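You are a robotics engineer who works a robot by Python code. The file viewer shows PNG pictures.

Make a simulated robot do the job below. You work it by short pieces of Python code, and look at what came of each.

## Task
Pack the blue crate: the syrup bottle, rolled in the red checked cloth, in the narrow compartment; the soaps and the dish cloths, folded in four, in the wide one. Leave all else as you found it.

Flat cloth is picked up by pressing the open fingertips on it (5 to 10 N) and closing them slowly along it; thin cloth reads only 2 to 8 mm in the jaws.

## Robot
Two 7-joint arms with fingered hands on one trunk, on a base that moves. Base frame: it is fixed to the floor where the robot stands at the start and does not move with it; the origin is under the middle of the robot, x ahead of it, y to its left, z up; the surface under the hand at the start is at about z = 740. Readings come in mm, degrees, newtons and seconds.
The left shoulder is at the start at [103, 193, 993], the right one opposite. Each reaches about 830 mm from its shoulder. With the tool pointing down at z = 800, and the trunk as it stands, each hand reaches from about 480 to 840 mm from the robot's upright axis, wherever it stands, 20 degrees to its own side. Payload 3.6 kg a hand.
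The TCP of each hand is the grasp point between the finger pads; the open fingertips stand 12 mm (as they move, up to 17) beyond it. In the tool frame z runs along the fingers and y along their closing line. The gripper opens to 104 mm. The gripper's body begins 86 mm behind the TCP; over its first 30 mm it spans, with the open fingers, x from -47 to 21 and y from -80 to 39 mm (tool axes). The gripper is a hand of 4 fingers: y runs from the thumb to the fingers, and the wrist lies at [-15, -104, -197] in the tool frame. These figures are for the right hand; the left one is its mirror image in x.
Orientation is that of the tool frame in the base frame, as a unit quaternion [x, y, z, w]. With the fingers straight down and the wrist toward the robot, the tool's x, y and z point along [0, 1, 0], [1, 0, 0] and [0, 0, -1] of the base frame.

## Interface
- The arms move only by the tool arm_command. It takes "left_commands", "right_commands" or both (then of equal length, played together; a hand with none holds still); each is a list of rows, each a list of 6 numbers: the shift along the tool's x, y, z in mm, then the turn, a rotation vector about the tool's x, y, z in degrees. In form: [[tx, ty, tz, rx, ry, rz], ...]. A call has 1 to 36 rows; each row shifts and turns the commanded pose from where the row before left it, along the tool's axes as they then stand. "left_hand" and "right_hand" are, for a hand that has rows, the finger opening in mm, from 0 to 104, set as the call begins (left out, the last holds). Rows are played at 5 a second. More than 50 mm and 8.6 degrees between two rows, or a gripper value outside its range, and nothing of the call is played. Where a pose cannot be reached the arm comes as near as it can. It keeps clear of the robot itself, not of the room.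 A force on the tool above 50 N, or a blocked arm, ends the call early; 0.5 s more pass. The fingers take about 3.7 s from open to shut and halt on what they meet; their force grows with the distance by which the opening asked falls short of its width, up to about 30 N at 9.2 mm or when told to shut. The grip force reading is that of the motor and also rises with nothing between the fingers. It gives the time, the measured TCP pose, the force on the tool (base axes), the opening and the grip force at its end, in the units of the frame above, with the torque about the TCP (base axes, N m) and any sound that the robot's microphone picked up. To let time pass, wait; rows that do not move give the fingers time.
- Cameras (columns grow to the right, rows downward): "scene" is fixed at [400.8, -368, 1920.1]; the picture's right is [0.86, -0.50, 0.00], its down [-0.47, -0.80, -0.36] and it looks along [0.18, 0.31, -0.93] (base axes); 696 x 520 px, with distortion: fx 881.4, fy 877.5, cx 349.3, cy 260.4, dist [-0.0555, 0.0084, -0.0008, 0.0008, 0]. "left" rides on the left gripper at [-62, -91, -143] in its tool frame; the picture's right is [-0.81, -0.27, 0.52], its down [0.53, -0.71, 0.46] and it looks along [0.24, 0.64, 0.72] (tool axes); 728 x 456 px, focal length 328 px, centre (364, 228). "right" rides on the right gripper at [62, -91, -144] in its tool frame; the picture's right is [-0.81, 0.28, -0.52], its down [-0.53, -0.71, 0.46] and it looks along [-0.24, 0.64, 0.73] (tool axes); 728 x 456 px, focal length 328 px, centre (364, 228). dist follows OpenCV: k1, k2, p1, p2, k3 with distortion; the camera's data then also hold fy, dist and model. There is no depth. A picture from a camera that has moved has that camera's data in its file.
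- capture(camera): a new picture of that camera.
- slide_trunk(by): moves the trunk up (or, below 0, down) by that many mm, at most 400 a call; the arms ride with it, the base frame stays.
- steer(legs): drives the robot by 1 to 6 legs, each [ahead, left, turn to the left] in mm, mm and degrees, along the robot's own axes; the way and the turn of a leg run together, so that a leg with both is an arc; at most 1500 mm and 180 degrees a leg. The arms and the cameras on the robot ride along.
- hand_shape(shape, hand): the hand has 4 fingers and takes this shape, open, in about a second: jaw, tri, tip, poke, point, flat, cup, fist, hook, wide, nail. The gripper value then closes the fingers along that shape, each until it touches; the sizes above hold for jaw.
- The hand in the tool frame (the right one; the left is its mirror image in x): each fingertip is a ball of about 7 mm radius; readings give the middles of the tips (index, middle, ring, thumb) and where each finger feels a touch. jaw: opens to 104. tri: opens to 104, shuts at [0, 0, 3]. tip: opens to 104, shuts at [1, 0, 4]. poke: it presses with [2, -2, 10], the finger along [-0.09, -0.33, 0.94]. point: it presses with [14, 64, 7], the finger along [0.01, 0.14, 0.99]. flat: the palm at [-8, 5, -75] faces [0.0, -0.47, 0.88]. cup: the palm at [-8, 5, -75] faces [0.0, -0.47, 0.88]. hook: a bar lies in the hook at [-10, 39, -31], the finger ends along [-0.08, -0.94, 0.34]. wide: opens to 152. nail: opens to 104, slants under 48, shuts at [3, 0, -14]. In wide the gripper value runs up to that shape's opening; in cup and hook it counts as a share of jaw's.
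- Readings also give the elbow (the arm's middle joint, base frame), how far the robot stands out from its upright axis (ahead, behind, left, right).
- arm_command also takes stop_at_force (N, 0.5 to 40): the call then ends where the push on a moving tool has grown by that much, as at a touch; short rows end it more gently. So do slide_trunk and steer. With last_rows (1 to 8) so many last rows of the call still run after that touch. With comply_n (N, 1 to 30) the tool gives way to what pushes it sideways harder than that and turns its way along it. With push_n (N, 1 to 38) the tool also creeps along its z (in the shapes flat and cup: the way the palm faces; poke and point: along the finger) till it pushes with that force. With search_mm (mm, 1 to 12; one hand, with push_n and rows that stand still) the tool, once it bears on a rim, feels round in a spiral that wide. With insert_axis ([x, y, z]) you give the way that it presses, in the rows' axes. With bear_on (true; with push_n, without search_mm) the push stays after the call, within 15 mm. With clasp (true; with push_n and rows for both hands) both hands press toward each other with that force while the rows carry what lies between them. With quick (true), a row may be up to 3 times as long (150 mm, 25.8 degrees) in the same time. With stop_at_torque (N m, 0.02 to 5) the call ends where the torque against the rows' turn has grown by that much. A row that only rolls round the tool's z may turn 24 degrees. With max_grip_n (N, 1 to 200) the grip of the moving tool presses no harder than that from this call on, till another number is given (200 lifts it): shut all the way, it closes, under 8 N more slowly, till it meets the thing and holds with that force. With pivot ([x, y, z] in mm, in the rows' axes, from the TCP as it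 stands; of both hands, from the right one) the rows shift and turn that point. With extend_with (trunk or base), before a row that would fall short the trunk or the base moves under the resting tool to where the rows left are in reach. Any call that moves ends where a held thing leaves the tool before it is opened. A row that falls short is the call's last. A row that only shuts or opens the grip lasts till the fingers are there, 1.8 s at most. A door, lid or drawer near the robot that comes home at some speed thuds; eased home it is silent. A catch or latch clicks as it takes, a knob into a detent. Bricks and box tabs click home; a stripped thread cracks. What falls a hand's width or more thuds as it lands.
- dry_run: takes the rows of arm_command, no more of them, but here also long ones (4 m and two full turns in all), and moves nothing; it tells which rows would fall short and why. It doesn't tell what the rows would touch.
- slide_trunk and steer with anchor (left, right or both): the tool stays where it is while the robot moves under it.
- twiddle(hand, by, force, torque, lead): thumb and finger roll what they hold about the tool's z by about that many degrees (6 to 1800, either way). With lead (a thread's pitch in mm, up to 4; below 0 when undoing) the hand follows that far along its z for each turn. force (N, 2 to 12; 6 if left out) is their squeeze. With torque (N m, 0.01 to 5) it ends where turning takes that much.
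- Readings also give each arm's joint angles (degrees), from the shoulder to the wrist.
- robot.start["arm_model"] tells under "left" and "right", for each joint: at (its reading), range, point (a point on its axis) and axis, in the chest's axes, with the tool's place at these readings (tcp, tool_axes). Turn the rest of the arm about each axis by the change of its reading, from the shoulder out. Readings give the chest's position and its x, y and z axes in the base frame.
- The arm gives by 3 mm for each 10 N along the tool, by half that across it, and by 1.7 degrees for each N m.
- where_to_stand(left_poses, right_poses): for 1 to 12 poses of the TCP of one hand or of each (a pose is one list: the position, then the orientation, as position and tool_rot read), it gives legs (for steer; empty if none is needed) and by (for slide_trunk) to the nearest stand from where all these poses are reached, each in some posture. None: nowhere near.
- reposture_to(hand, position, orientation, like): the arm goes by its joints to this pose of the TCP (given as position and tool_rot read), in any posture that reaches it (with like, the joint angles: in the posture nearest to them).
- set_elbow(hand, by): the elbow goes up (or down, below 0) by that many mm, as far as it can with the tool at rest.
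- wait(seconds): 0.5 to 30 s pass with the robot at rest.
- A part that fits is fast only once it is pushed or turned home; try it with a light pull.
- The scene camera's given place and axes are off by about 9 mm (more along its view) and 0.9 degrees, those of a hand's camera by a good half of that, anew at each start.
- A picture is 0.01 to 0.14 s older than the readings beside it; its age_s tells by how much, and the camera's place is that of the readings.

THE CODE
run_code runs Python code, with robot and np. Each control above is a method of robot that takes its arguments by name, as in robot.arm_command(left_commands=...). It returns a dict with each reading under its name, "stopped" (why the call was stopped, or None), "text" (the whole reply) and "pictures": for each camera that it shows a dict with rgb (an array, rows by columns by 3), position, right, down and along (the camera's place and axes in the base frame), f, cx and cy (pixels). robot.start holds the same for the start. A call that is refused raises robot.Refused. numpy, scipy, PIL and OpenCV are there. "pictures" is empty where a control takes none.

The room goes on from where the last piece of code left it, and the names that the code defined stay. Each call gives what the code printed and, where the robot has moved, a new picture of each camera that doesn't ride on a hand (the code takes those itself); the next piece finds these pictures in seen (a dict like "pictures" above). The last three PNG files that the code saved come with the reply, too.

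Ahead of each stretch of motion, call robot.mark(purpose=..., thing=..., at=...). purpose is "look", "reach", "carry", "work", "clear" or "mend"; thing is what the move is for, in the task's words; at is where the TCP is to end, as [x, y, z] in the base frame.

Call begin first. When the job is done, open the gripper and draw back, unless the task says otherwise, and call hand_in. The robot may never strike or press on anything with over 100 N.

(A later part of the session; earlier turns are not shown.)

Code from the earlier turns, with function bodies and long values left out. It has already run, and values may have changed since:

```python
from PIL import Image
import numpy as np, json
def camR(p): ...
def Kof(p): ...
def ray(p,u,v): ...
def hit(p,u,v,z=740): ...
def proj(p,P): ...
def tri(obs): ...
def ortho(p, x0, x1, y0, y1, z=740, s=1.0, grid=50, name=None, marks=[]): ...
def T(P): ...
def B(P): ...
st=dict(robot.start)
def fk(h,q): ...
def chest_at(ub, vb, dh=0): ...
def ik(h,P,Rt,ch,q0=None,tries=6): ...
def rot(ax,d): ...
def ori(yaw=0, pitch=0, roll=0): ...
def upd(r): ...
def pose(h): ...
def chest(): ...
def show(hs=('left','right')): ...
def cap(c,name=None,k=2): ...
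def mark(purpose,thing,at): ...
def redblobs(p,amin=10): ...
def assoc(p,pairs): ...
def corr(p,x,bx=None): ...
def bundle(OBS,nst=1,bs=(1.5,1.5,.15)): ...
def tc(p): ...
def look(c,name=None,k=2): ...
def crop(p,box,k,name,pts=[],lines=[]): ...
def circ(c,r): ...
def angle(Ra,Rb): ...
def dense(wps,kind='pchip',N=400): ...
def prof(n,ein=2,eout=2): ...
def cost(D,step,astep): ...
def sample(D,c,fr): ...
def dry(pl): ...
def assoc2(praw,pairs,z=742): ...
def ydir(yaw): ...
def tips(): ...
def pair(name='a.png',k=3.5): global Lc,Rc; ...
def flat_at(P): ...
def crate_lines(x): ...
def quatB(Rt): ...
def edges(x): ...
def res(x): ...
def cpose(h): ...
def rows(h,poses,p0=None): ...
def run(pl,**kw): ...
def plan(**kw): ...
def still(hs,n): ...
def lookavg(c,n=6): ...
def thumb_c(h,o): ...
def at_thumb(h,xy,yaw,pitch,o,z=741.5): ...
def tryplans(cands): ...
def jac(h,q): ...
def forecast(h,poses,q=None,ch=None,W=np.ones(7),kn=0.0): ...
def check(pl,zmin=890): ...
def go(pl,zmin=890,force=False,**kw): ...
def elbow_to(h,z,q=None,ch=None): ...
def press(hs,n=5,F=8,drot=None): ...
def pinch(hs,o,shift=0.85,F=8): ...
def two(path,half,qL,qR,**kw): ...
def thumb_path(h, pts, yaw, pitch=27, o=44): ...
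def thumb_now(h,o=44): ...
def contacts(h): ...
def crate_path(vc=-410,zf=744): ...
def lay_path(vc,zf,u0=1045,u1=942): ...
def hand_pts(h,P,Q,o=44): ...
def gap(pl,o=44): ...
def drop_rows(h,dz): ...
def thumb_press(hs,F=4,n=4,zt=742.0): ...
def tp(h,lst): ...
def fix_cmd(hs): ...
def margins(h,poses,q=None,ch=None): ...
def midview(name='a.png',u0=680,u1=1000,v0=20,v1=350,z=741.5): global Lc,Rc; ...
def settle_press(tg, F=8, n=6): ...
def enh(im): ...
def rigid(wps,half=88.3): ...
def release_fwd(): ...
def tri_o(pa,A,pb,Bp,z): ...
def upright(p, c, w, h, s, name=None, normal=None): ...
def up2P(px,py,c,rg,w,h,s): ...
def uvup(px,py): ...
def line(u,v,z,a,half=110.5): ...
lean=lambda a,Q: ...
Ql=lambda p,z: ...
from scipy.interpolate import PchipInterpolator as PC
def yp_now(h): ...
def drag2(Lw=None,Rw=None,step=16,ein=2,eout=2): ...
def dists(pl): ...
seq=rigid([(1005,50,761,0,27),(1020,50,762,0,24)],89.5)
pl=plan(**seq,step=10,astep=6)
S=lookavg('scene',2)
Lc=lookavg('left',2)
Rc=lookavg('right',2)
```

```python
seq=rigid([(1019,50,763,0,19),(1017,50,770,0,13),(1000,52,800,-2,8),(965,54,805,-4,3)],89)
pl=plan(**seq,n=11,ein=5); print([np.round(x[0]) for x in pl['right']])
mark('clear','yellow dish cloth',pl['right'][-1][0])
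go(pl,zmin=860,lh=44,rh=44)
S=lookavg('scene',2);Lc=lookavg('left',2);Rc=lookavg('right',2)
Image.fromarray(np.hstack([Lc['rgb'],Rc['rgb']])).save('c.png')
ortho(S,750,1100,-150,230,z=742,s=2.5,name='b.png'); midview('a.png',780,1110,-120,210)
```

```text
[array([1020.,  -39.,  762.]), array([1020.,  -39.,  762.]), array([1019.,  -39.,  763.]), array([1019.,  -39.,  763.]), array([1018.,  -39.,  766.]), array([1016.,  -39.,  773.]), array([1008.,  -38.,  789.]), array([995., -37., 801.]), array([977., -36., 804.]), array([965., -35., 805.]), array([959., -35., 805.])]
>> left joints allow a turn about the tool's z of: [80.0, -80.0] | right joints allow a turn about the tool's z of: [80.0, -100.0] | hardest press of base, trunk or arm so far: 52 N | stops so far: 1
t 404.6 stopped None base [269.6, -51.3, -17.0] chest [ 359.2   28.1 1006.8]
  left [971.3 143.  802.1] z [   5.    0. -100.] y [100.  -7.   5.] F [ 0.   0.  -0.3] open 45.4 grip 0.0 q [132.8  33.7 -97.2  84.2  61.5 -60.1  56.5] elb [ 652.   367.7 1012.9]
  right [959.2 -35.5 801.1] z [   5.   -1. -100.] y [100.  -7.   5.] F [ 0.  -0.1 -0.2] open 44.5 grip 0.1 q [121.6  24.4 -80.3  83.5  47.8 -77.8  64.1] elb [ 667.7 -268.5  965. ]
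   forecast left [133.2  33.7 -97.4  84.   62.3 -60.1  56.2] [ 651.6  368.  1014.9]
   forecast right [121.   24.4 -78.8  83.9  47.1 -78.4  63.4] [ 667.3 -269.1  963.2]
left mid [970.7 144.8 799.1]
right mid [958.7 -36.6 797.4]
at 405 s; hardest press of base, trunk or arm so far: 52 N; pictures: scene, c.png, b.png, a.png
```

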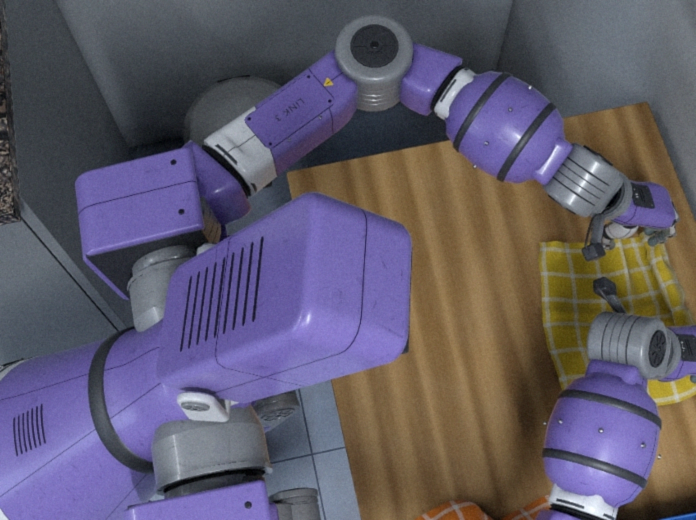

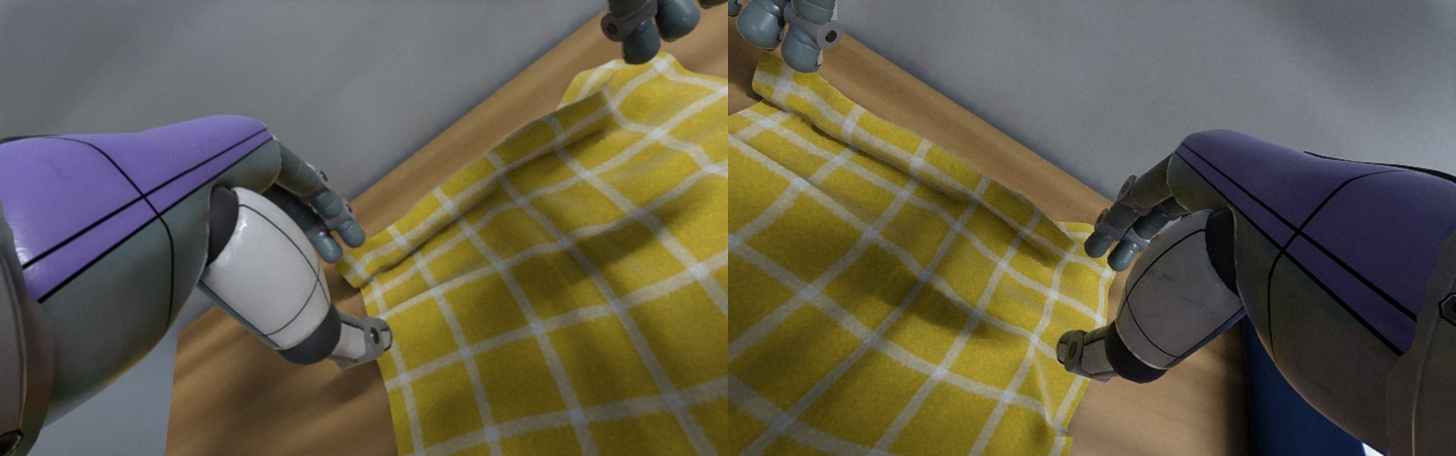

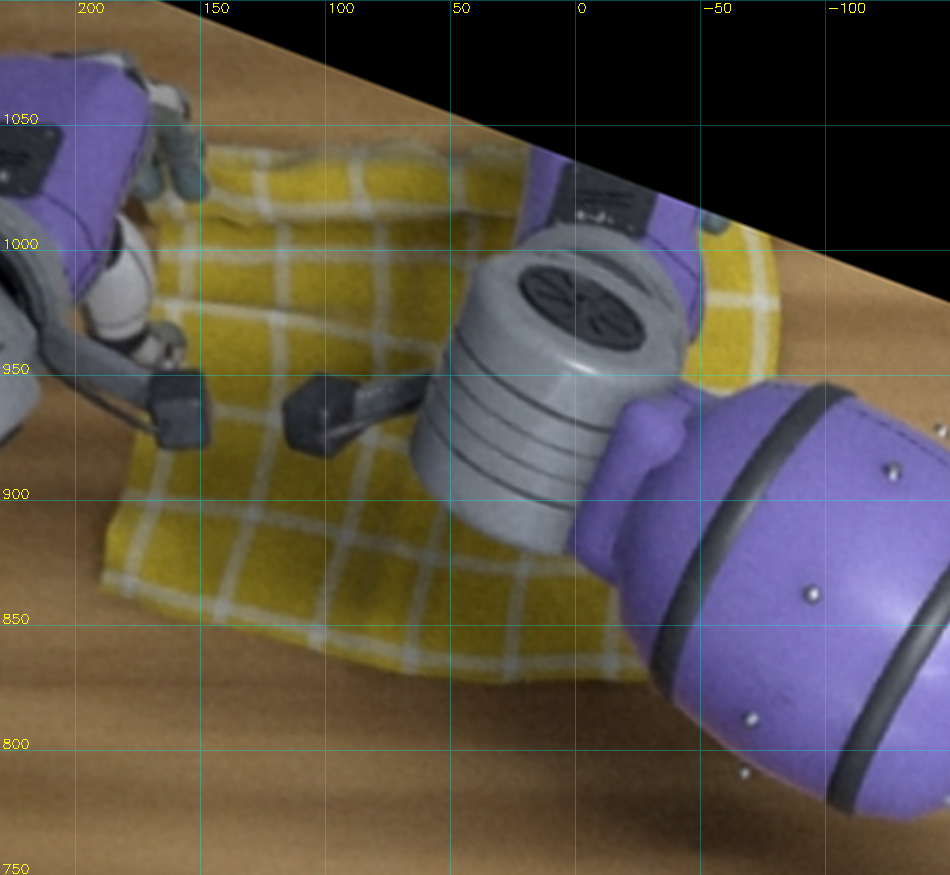

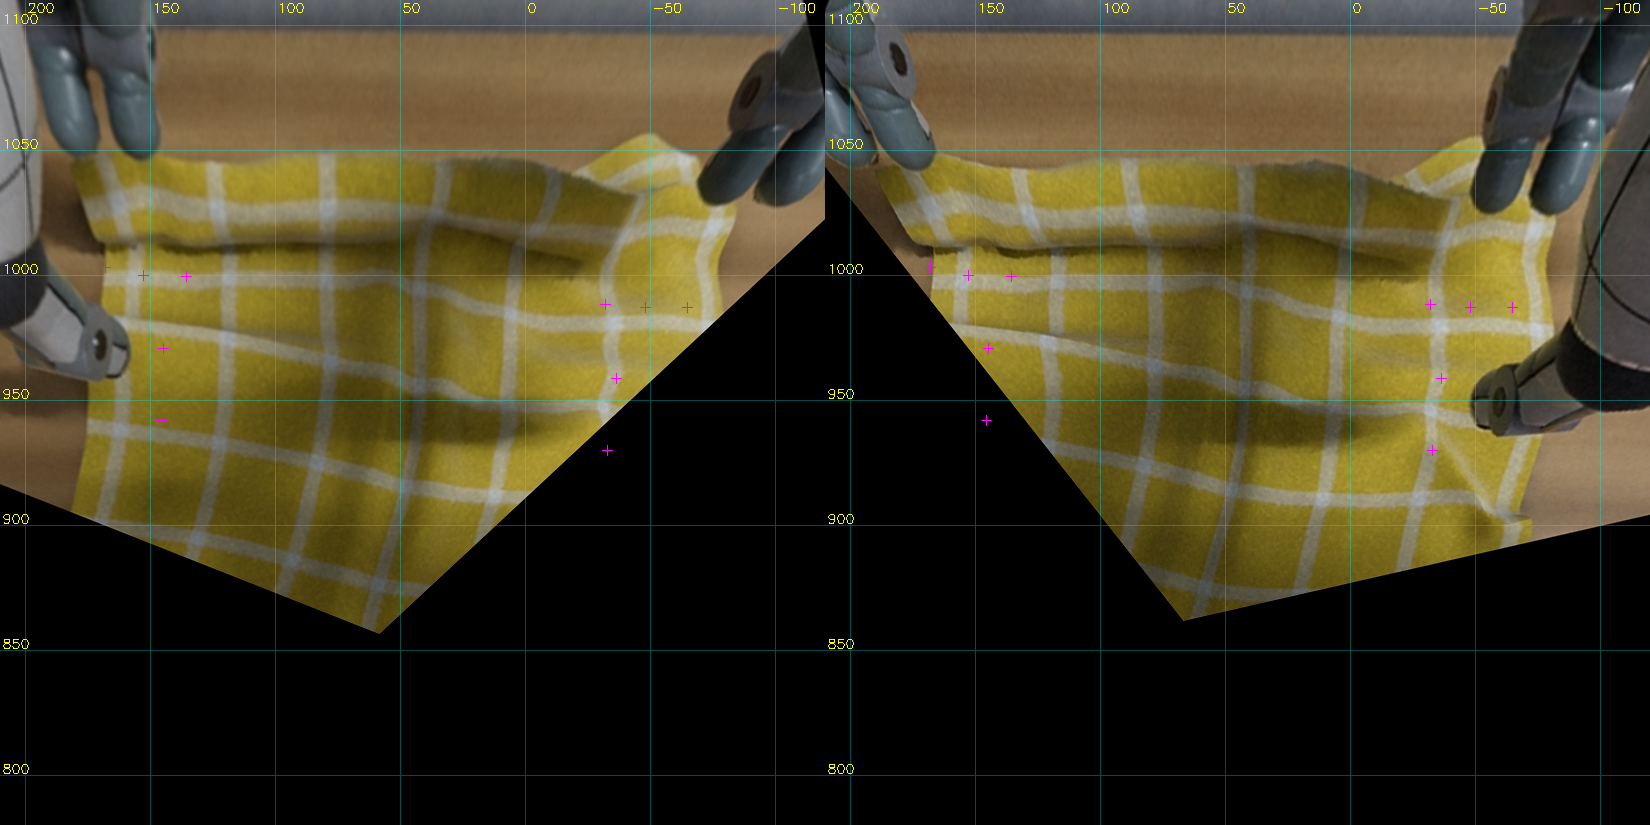

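```python
def fing_c(h,o=44): return np.array([-2.5 if h=='right' else 2.5,o/2+7.5,4.0])  # middle of index and middle tips (ball centre)
def at_fing(h,xy,yaw,pitch,z=748.5,o=44):
    Q=ori(yaw,pitch); return (np.array([xy[0],xy[1],z])-Q@fing_c(h,o),Q)
S=lookavg('scene',3)
ortho(S,780,960,-120,230,z=741.5,s=3,name='b.png')
for pit in (-12,-20):
  for uend in (770,745):
    wl=[at_fing('left',(930,160),-8,pit/2,z=790),at_fing('left',(876,166),-14,pit,z=756),at_fing('left',(uend,153),0,pit)]
    wr=[at_fing('right',(900,-38),-3,pit/2,z=790),at_fing('right',(843,-42),0,pit,z=756),at_fing('right',(uend,-55),0,pit)]
    pl=plan(left=wl,right=wr,step=30)
    print(pit,uend,[(forecast(h,pl[h])[-1][0],forecast(h,pl[h])[-1][1]) for h in pl], robot.dry_run(**{h+'_commands':rows(h,v) for h,v in pl.items()})['text'][:150])
```

```text
-12 770 [(array([ 133.1,   50.2, -100. ,  129.3,   63.4,  -79.3,   83.1]), array([ 598.6,  440.8, 1008.1])), (array([115. ,  41. , -79.8, 126.5,  57.9, -93.8,  81.5]), array([ 621.4, -349.1,  941.5]))] every row is in reach
left fingertips at the last pose, as now bent (base frame): [[778.0, -86.0, 746.0], [783.0, -70.0, 746.0], [790.0, -55.0, 750.0]
-12 745 [(array([ 133. ,   51.6, -100.1,  134.6,   62.5,  -81.2,   86.7]), array([ 593.3,  446. , 1007.4])), (array([114.6,  41.8, -80. , 131.8,  57.8, -95.9,  85.4]), array([ 618.4, -352.7,  940. ]))] every row is in reach
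left fingertips at the last pose, as now bent (base frame): [[754.0, -79.0, 746.0], [759.0, -62.0, 746.0], [766.0, -48.0, 750.0]
-20 770 [(array([134.5,  48.2, -99.5, 122.2,  74.3, -79.3,  76.5]), array([ 605.9,  432.6, 1014.5])), (array([115.7,  39.2, -77.7, 119.6,  66.9, -94.8,  76.5]), array([ 627.6, -341.3,  944.2]))] every row is in reach
left fingertips at the last pose, as now bent (base frame): [[778.0, -86.0, 746.0], [783.0, -70.0, 747.0], [790.0, -55.0, 750.0]
-20 745 [(array([134.6,  49.9, -99.6, 127.8,  73.5, -80.5,  80.2]), array([ 599.5,  439.3, 1014.4])), (array([115.2,  40.5, -77.7, 125.1,  67. , -96.2,  80.6]), array([ 623.4, -346.8,  942.8]))] every row is in reach
left fingertips at the last pose, as now bent (base frame): [[755.0, -79.0, 746.0], [760.0, -63.0, 747.0], [767.0, -48.0, 750.0]
at 405 s; hardest press of base, trunk or arm so far: 52 N; pictures: scene, b.png
```

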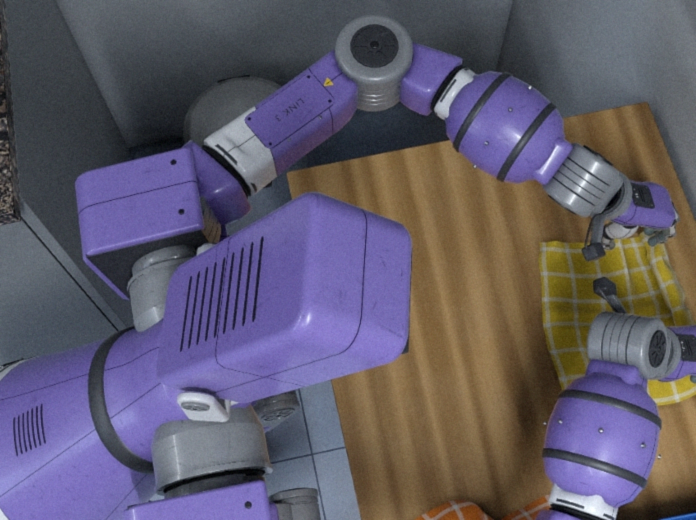

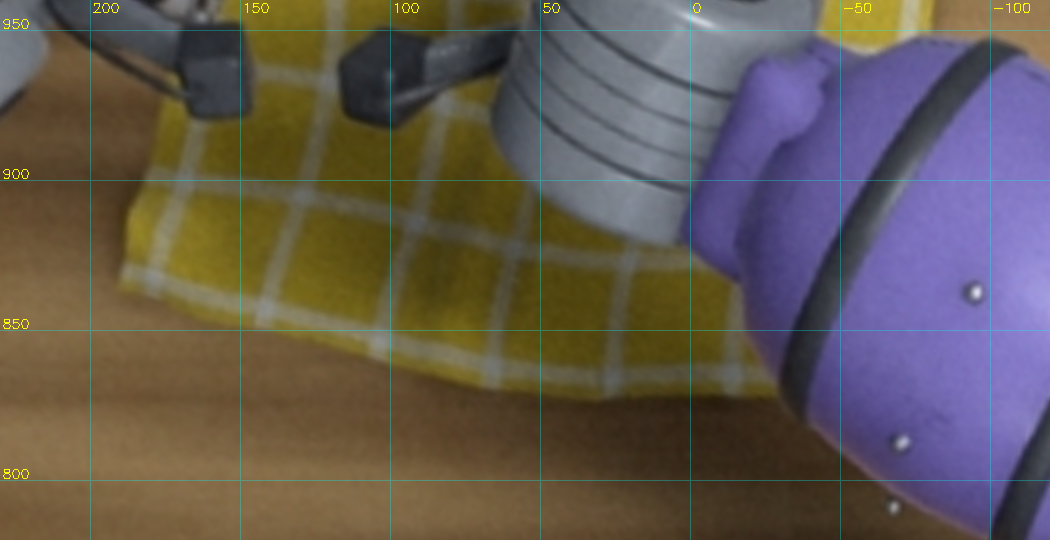

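```python
pit=-15
wl=[at_fing('left',(930,158),-8,pit/2,z=790),at_fing('left',(875,165),-10,pit,z=757)]
wr=[at_fing('right',(905,-37),-3,pit/2,z=790),at_fing('right',(844,-36),-2,pit,z=757)]
pl=plan(left=wl,right=wr,step=30); print(len(pl['left']),gap(pl))
mark('mend','yellow dish cloth',pl['right'][-1][0])
go(pl,zmin=860)
midview('a.png',780,1110,-120,230)
```

```text
7 [57, 64, 72, 78, 83, 85, 86]
>> left joints allow a turn about the tool's z of: [120.0, -130.0] | right joints allow a turn about the tool's z of: [120.0, -140.0] | hardest press of base, trunk or arm so far: 52 N | stops so far: 1
t 406.4 stopped None base [269.6, -51.3, -17.0] chest [ 358.9   28.2 1007.4]
  left [846.8 167.9 765.5] z [-25.   5. -97.] y [ 95. -17. -26.] F [ 0.  -0.7 -0.2] open 45.4 grip 0.0 q [132.7  44.2 -98.2 101.5  74.9 -70.1  51.1] elb [ 620.6  415.6 1010. ]
  right [816.7 -31.9 766.2] z [-26.   1. -96.] y [ 96.  -4. -26.] F [-0.6 -0.2  0.1] open 44.5 grip 0.2 q [117.1  31.7 -78.1 105.   61.5 -91.9  72. ] elb [ 648.7 -305.7  947. ]
   forecast left [133.3  44.1 -98.4 101.2  75.7 -70.   50.9] [ 620.7  415.6 1011.9]
   forecast right [117.9  32.1 -78.6 105.5  62.  -91.3  71.9] [ 648.8 -307.9  949.9]
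left mid [845.5 169.9 762.9]
right mid [815.1 -33.  762.8]
at 406 s; hardest press of base, trunk or arm so far: 52 N; pictures: scene, a.png
```

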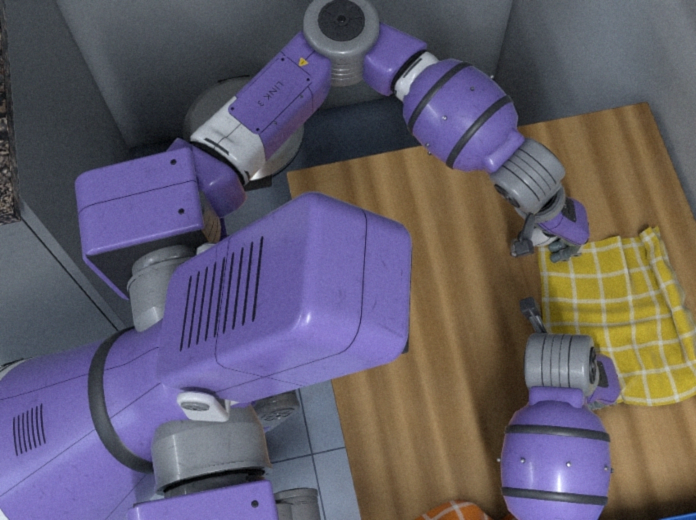

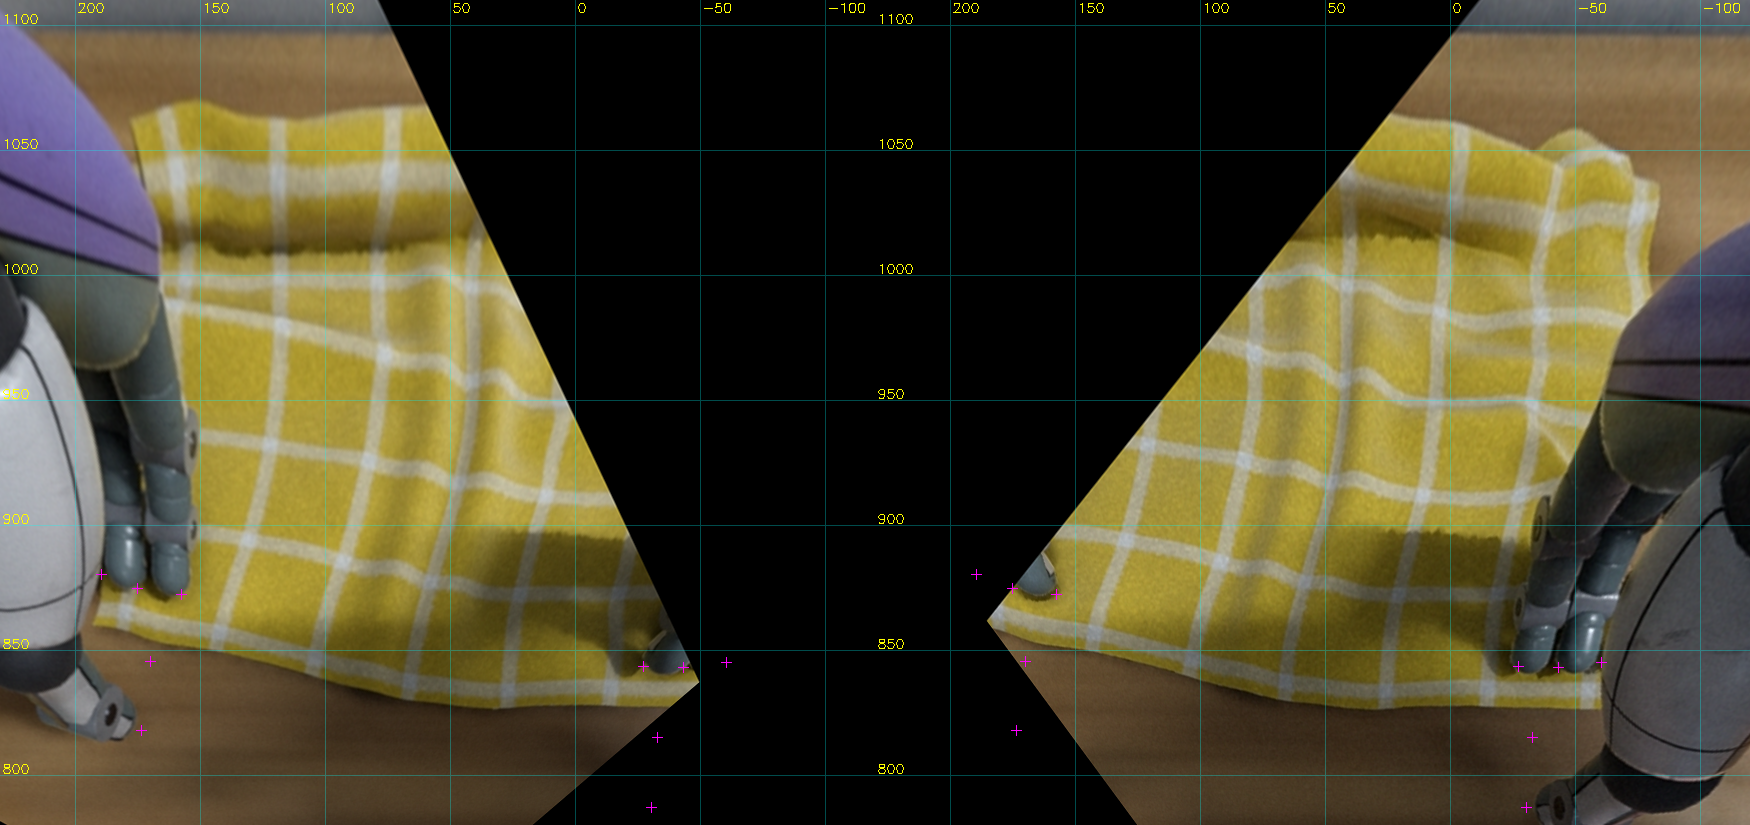

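```python
go({'left':[at_fing('left',(873,166),-10,pit,z=752)],'right':[at_fing('right',(843,-35),-2,pit,z=752)]},zmin=860)
press(['left','right'],n=4,F=4)
fix_cmd(['left','right'])
def fnow(h):
    P,Q=cpose(h); return P+Q@fing_c(h)
fl,fr=fnow('left'),fnow('right'); print(fl,fr,np.linalg.norm(fl-fr))
D=np.linalg.norm((fl-fr)[:2])+3
def dragf(W,step=18,ein=2,eout=2):
    Z={h:fnow(h)[2] for h in W}
    W={h:np.array([[*fnow(h)[:2],*yp_now(h)]]+[list(x) for x in w],float) for h,w in W.items()}
    seg=np.max([np.maximum(np.linalg.norm(np.diff(w[:,:2],axis=0),axis=1)/step,np.abs(np.diff(w[:,2:],axis=0)).max(1)/5) for w in W.values()],0)
    s=np.r_[0,np.cumsum(seg)]; n=1
    while prof(n,ein,eout)[1]<s[-1]: n+=1
    fr=np.array(prof(n,ein,eout)[0])*s[-1]
    return {h:[at_fing(h,x[:2],x[2],x[3],z=Z[h]) for x in PC(s,w)(fr)] for h,w in W.items()}
pl=dragf({'left':[(812,164,-3,pit),(738,160,0,pit)],'right':[(805,164-D,-1,pit),(738,160-D,0,pit)]})
print(len(pl['left']))
mark('mend','yellow dish cloth',pl['right'][-1][0])
go(pl,zmin=860,push_n=4)
S=lookavg('scene',2); ortho(S,680,1080,-150,230,z=741.5,s=2.5,name='b.png')
midview('a.png',700,1050,-120,230)
```

```text
>> left joints allow a turn about the tool's z of: [120.0, -130.0] | right joints allow a turn about the tool's z of: [120.0, -140.0] | hardest press of base, trunk or arm so far: 52 N | stops so far: 1
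t 407.1 stopped None base [269.6, -51.3, -17.0] chest [ 358.9   28.3 1007.4]
  left [845.4 169.4 761. ] z [-25.   5. -97.] y [ 95. -17. -26.] F [ 0.1 -0.7 -0.1] open 45.4 grip 0.0 q [132.2  44.5 -98.4 101.9  74.2 -69.7  51.3] elb [ 619.1  417.2 1008. ]
  right [815.7 -31.3 760.8] z [-26.   1. -96.] y [ 96.  -4. -26.] F [-0.3 -0.2  0.4] open 44.5 grip 0.0 q [116.5  31.7 -78.4 105.1  61.  -91.5  72.2] elb [ 648.7 -305.7  944. ]
   forecast left [132.4  44.4 -98.2 101.7  74.9 -69.8  51.2] [ 619.6  417.1 1008.8]
   forecast right [116.7  32.  -78.3 105.5  61.  -91.4  72. ] [ 648.1 -307.1  945.3]
t 408.4 stopped None base [269.6, -51.3, -17.0] chest [ 358.5   28.  1007.5]
  left [845.6 169.  760. ] z [-25.   5. -97.] y [ 95. -17. -26.] F [ 1.6 -0.5  5.6] open 44.3 grip 0.1 q [132.   44.5 -98.3 101.8  74.1 -69.5  51.3] elb [ 619.1  417.2 1007. ]
  right [815.3 -31.  759.6] z [-26.   1. -97.] y [ 96.  -4. -26.] F [ 0.3 -0.   3.8] open 44.6 grip 0.1 q [116.3  31.7 -78.5 105.3  60.5 -91.3  72.4] elb [ 648.7 -305.7  943. ]
[872.7 166.9 746.7] [842.3 -34.6 746.8] 203.79931222579572
10
>> left_touch: [[-10.0, 31.6, 12.4], -, -, -] | right_touch: [[9.7, 31.0, 12.2], -, -, -] | left joints allow a turn about the tool's z of: [230.0, -130.0] | right joints allow a turn about the tool's z of: [130.0, -240.0] | hardest press of base, trunk or arm so far: 52 N | stops so far: 1
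t 410.8 stopped None base [269.6, -51.3, -17.0] chest [ 358.8   28.1 1007.5]
  left [710.  158.2 760.1] z [-26.   0. -97.] y [ 97.  -0. -26.] F [ 1.2 -0.4  2. ] open 44.5 grip 0.1 q [130.9  53.1 -96.9 133.8  66.1 -82.6  83.1] elb [ 587.7  451.5 1002. ]
  right [711.4 -44.9 758.9] z [-25.   0. -97.] y [ 97.   0. -25.] F [ 1.9 -0.6  7.4] open 45.4 grip 0.0 q [112.4  39.8 -77.2 130.4  59.7 -98.2  84.6] elb [ 622.8 -343.9  931. ]
   forecast left [133.1  52.9 -99.8 133.8  66.1 -80.8  84.1] [ 587.6  450.7 1008.3]
   forecast right [113.8  39.8 -78.7 130.1  60.6 -97.3  85.2] [ 623.5 -343.7  936.5]
left mid [708.4 159.8 757.2]
right mid [710.6 -45.8 755.6]
at 411 s; hardest press of base, trunk or arm so far: 52 N; pictures: scene, b.png, a.png
```

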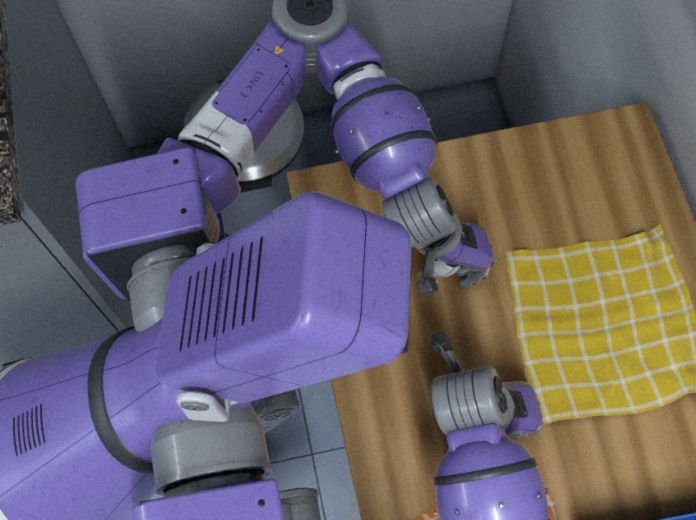

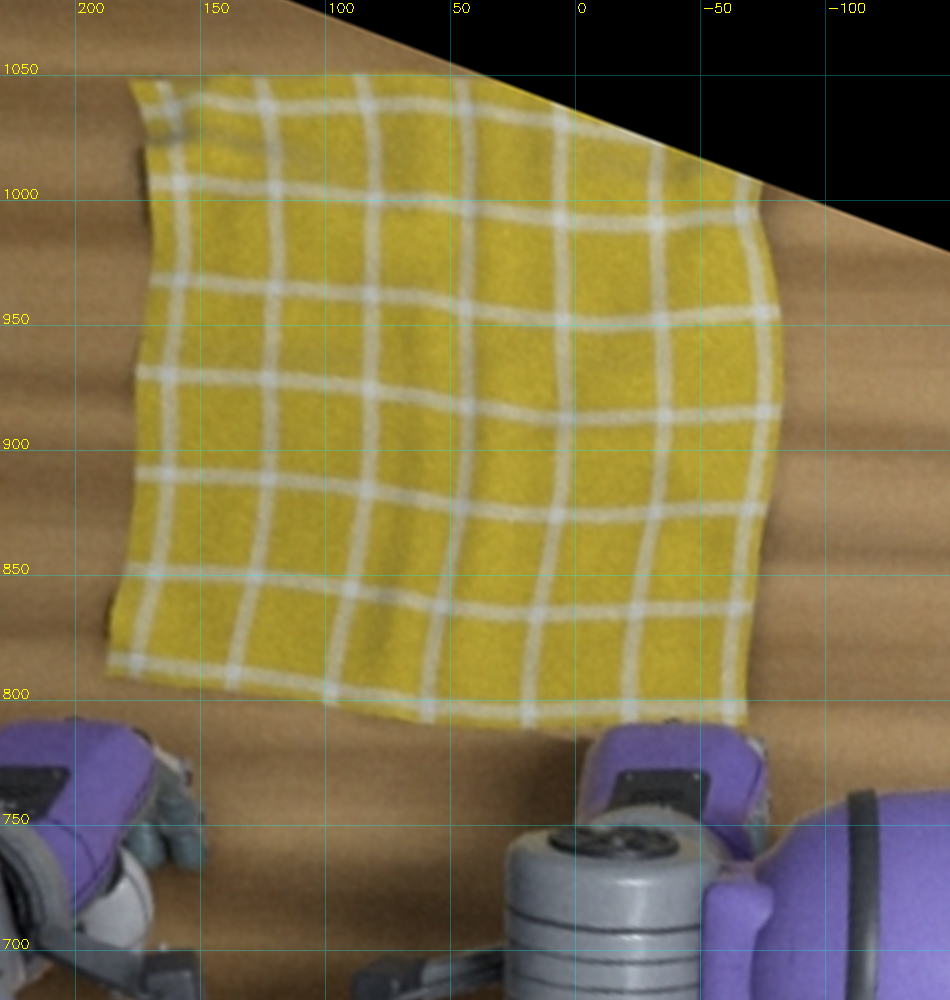

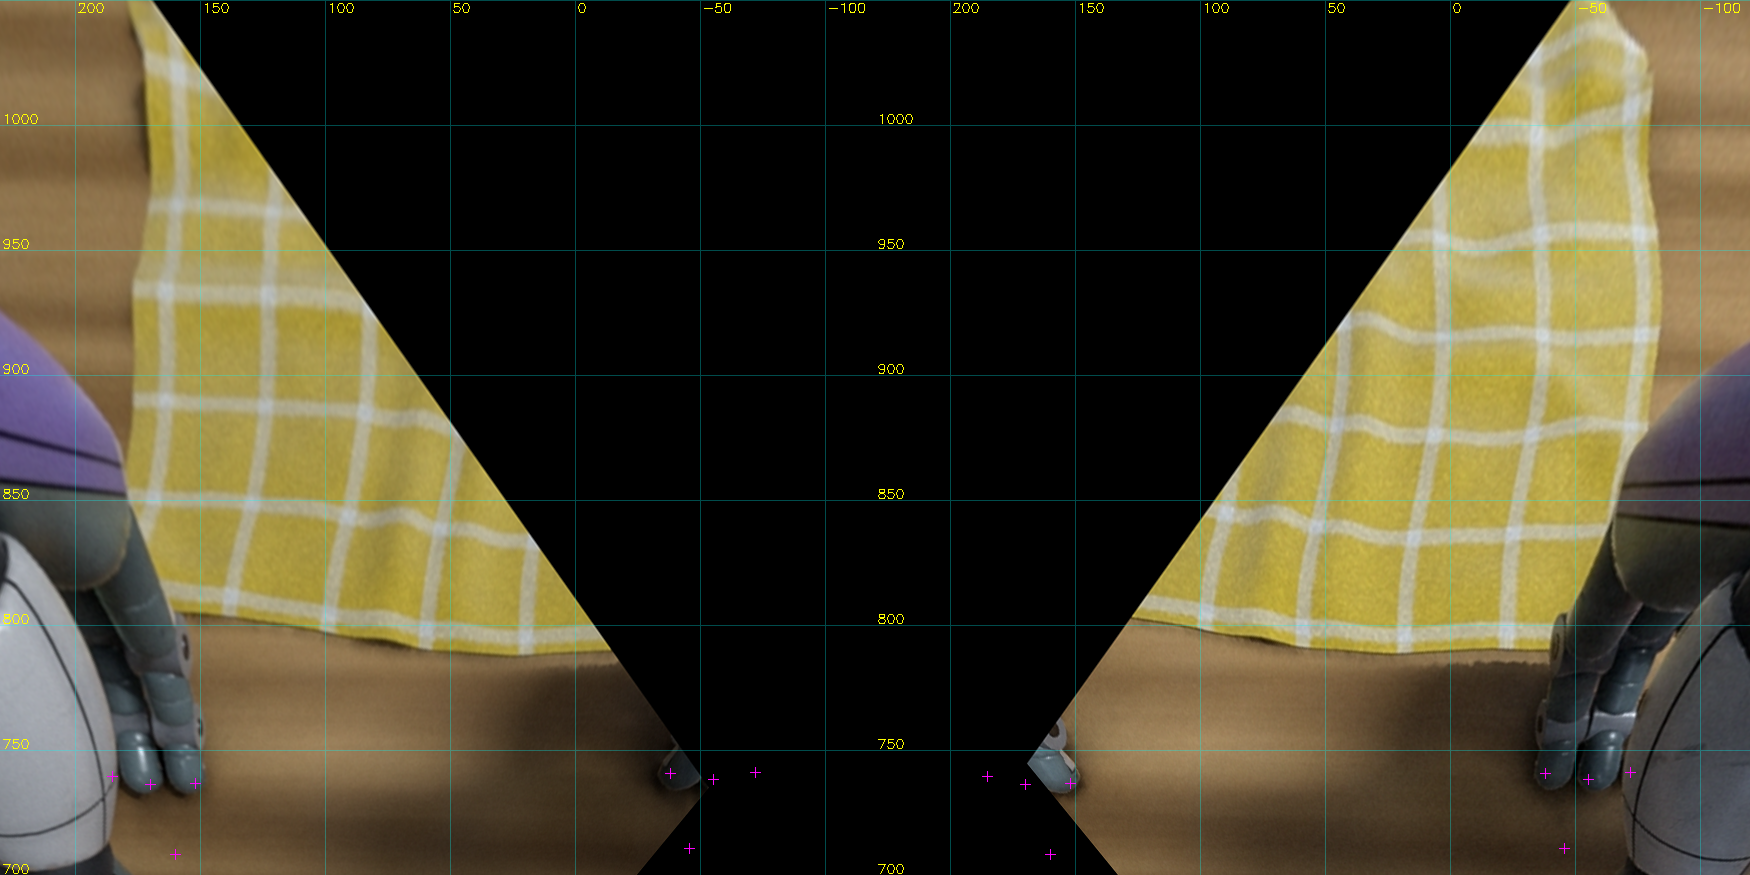

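```python
fix_cmd(['left','right'])
PL,QL=cpose('left');PR,QR=cpose('right')
wl=[(PL+[8,0,18],ori(0,-13)),([830,146,790],ori(-2,-6)),([915,138,778],ori(-4,-1)),([932,137,764],ori(-4,-0.3))]
wr=[(PR+[8,0,18],ori(0,-13)),([820,-44,790],ori(-1,-6)),([900,-42,778],ori(-2,-1)),([917,-42,764],ori(-2,-0.3))]
pl=plan(left=wl,right=wr,step=35); print(len(pl['left']),gap(pl))
mark('reach','yellow dish cloth',pl['right'][-1][0])
go(pl,zmin=860)
midview('a.png',800,1080,-120,210); tips()
```

```text
9 [79, 78, 75, 71, 67, 64, 60, 59, 59]
>> left joints allow a turn about the tool's z of: [100.0, -100.0] | right joints allow a turn about the tool's z of: [100.0, -110.0] | hardest press of base, trunk or arm so far: 52 N | stops so far: 1
t 413.1 stopped None base [269.5, -51.3, -17.0] chest [ 359.2   28.1 1006.3]
  left [932.7 136.8 763.5] z [  -1.   -0. -100.] y [100.  -7.  -1.] F [-0.2 -0.2 -0.4] open 44.1 grip 0.0 q [128.1  36.1 -95.7  91.6  58.3 -63.4  61. ] elb [646.3 379.5 990. ]
  right [916.  -42.  761.8] z [  -1.    0. -100.] y [100.  -3.  -1.] F [-0.2 -0.2  0.1] open 44.1 grip 0.1 q [115.4  29.2 -78.2  93.2  46.5 -79.9  65.1] elb [ 653.4 -293.8  936. ]
   forecast left [128.1  36.2 -96.   91.8  58.  -63.2  61.3] [645.3 380.1 991.9]
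   forecast right [115.8  29.3 -78.9  93.2  46.3 -79.5  65.6] [ 653.4 -293.7  939.3]
left mid [932.  138.4 760.3]
right mid [915.5 -43.  758.4]
[[-6.2, 28.9, 4.1], [11.6, 27.8, 3.2], [27.0, 30.1, -0.3], [0.5, -29.9, 2.8]] [[6.2, 29.5, 3.8], [-10.5, 28.5, 3.1], [-27.4, 30.2, -0.7], [0.2, -29.8, 3.4]]
at 413 s; hardest press of base, trunk or arm so far: 52 N; pictures: scene, a.png
```

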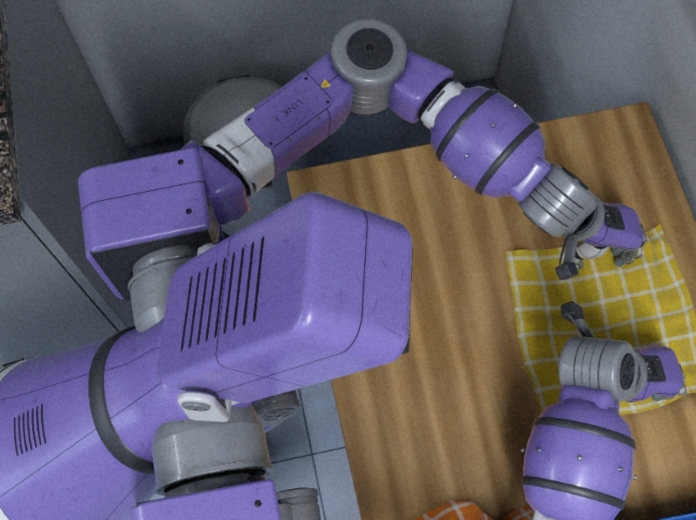

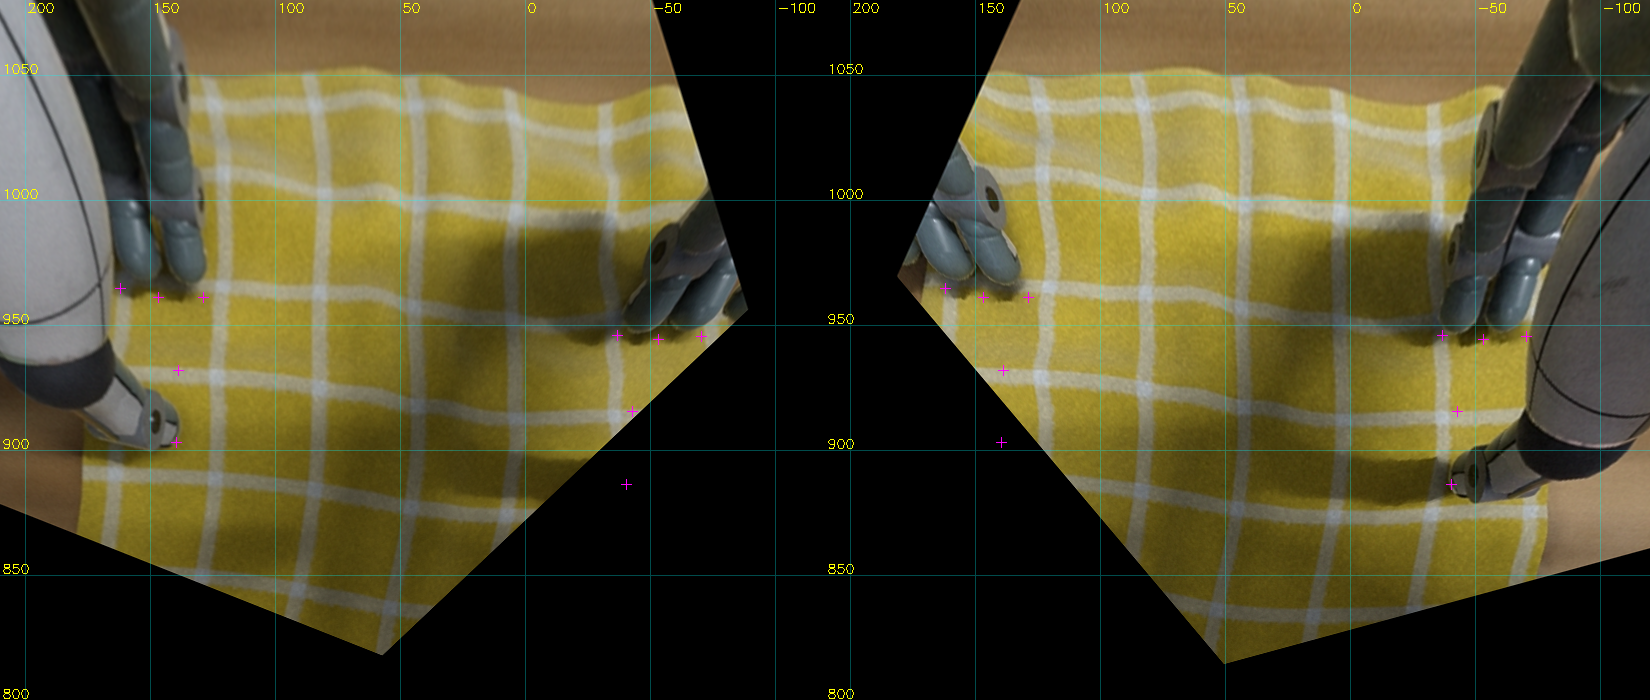

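```python
mark('work','yellow dish cloth',[924,47,752])
press(['left','right'],n=7,F=8); tips()
for h in ('left','right'): print(h,T(st[h+'_ft_torque']) if False else st[h+'_ft_torque'],st[h+'_touch'])
midview('a.png',800,1080,-120,210)
```

```text
t 415.0 stopped None base [269.6, -51.3, -17.0] chest [ 358.    28.1 1006.4]
  left [933.1 136.4 751.9] z [   0.   -0. -100.] y [100.  -7.   0.] F [-0.3  1.   8.7] open 45.2 grip 0.0 q [126.6  36.  -95.8  91.4  56.3 -62.3  62. ] elb [646.3 379.5 983. ]
  right [916.2 -41.6 752.1] z [  -1.   -0. -100.] y [100.  -3.  -1.] F [-0.1 -0.3  7.9] open 44.5 grip 0.0 q [114.2  29.  -78.6  92.9  44.9 -79.1  65.5] elb [ 652.9 -291.9  930. ]
[[-6.2, 28.9, 4.1], [11.5, 29.2, 3.0], [27.0, 30.1, -0.3], [0.5, -29.9, 2.8]] [[6.2, 29.5, 3.8], [-11.3, 29.0, 3.6], [-27.4, 30.2, -0.7], [0.2, -29.8, 3.4]]
left [-0.09, -0.13, 0.01] [[-10.0, 31.6, 12.4], None, None, None]
right [-0.08, -0.16, 0.02] [[9.7, 31.0, 12.2], None, None, None]
left mid [932.8 138.  748.7]
right mid [915.8 -42.7 748.6]
at 415 s; hardest press of base, trunk or arm so far: 52 N; pictures: scene, a.png
```

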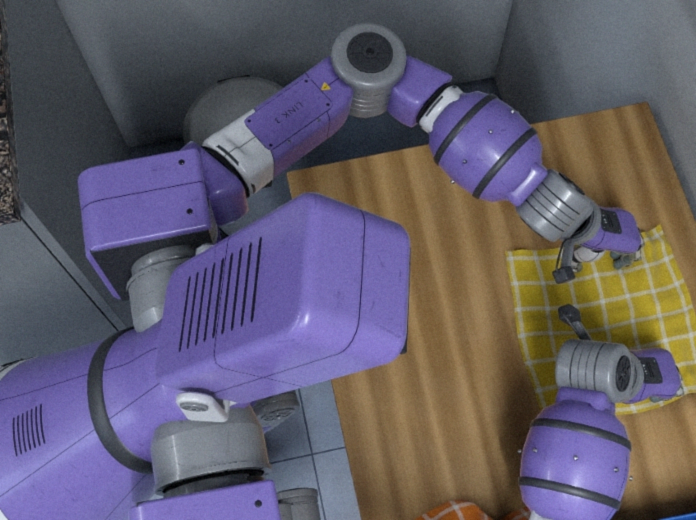

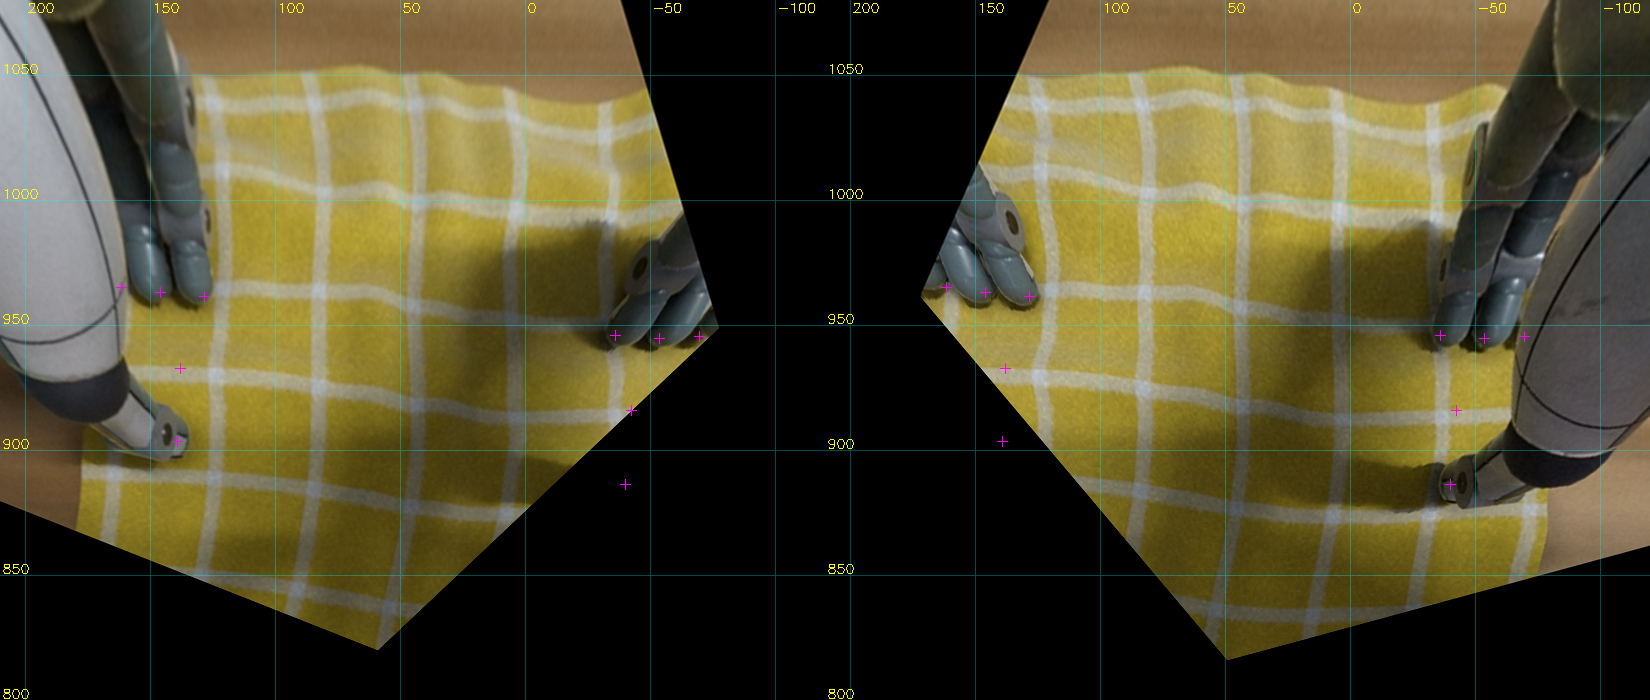

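```python
press(['left','right'],n=3,F=8,drot={'left':-0.7,'right':-0.8}); tips()
def bal():
    for h in ('left','right'):
        P,Q=pose(h); tq=Q.T@T(np.array(st[h+'_ft_torque'])*1000); F=Q.T@T(st[h+'_wrist_force'])
        print(h,'centre of push along y: %.1f'%(tq[0]/F[2]),'Fz %.1f'%F[2],st[h+'_touch'],st[h+'_opening'])
bal()
```

```text
t 416.1 stopped None base [269.6, -51.3, -17.0] chest [ 358.2   28.2 1006.3]
  left [932.6 136.2 752.4] z [   1.   -1. -100.] y [100.  -7.   1.] F [-0.5 -0.5  5.9] open 44.1 grip 0.0 q [126.5  36.3 -95.8  91.9  55.7 -62.2  62.4] elb [645.  380.2 983. ]
  right [916.2 -41.4 752.1] z [   0.   -0. -100.] y [100.  -3.   0.] F [-0.2  0.1  8. ] open 44.3 grip 0.0 q [114.1  29.2 -78.6  93.3  44.5 -78.9  65.7] elb [ 652.2 -293.1  930. ]
[[-6.2, 28.9, 4.1], [10.8, 29.3, 4.6], [27.0, 30.1, -0.3], [0.5, -29.9, 2.8]] [[6.2, 29.5, 3.8], [-11.3, 29.0, 3.6], [-27.4, 30.2, -0.7], [0.2, -29.8, 3.4]]
left centre of push along y: 33.7 Fz -5.9 [[-10.0, 31.6, 12.4], None, None, None] 44.1
right centre of push along y: 5.1 Fz -8.0 [[9.7, 31.0, 12.2], None, None, None] 44.3
at 416 s; hardest press of base, trunk or arm so far: 52 N; pictures: scene
```

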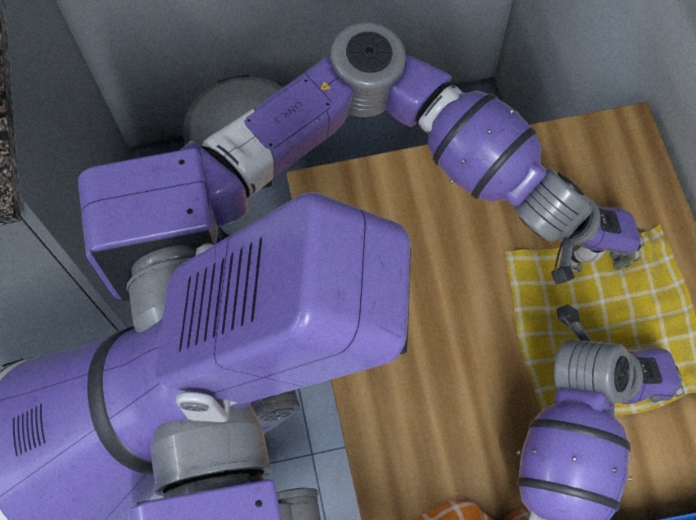

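```python
for k in ('left_touch','right_touch'): st.pop(k,None)
r=press(['left'],n=4,F=8,drot={'left':-0.8}); tips()
for k in ('left_touch','right_touch'): st.setdefault(k,None)
bal()
```

```text
t 417.4 stopped None base [269.6, -51.3, -17.0] chest [ 358.1   28.1 1006.4]
  left [932.4 136.6 752.6] z [   2.   -1. -100.] y [100.  -7.   2.] F [ 0.  -0.1  7.9] open 43.7 grip 0.0 q [126.4  36.6 -95.7  92.4  55.2 -62.   62.7] elb [644.4 382.1 982. ]
[[-6.2, 28.9, 4.1], [10.8, 29.3, 4.6], [27.0, 30.1, -0.3], [0.5, -29.9, 2.8]] [[6.2, 29.5, 3.8], [-11.3, 29.0, 3.6], [-27.4, 30.2, -0.7], [0.2, -29.8, 3.4]]
left centre of push along y: -26.1 Fz -7.9 [None, None, None, [-4.8, -33.7, 11.2]] 43.7
right centre of push along y: 10.3 Fz -7.7 None 43.5
at 417 s; hardest press of base, trunk or arm so far: 52 N; pictures: scene
```

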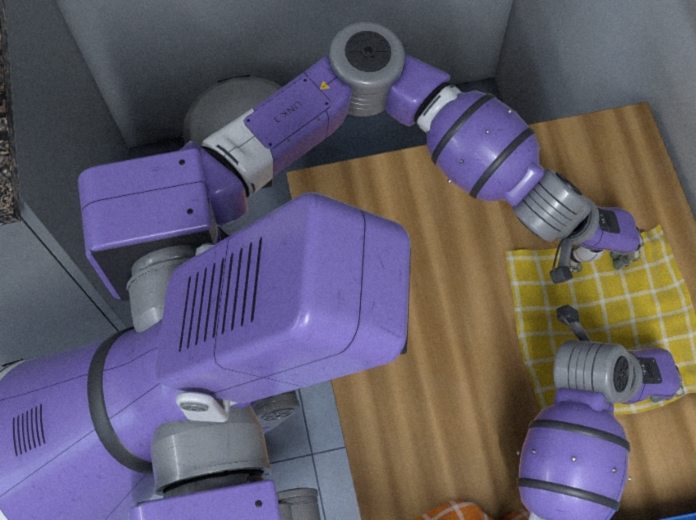

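```python
def clr():
    for k in ('left_touch','right_touch'): st[k]=None
clr(); r=press(['left'],n=3,F=8,drot={'left':0.4}); tips(); bal(); print(yp_now('left'),yp_now('right'))
```

```text
t 418.4 stopped None base [269.6, -51.3, -17.0] chest [ 358.1   28.1 1006.4]
  left [932.3 136.1 752.8] z [   1.   -1. -100.] y [100.  -7.   1.] F [ 0.4 -0.2  8.1] open 42.9 grip 0.1 q [126.4  36.6 -95.6  92.3  55.3 -62.1  62.6] elb [644.7 381.2 982. ]
[[-6.2, 28.9, 4.1], [10.8, 29.3, 4.6], [27.0, 30.1, -0.3], [0.5, -29.9, 2.8]] [[6.2, 29.5, 3.8], [-11.3, 29.0, 3.6], [-27.4, 30.2, -0.7], [0.2, -29.9, 3.6]]
left centre of push along y: -29.6 Fz -8.1 [None, None, None, [-3.6, -32.6, 11.5]] 42.9
right centre of push along y: -18.8 Fz -8.9 None 43.3
(np.float64(-4.027141557844117), np.float64(0.8207693577989847)) (np.float64(-1.804791257680347), np.float64(-0.0667127165138969))
at 418 s; hardest press of base, trunk or arm so far: 52 N; pictures: scene
```

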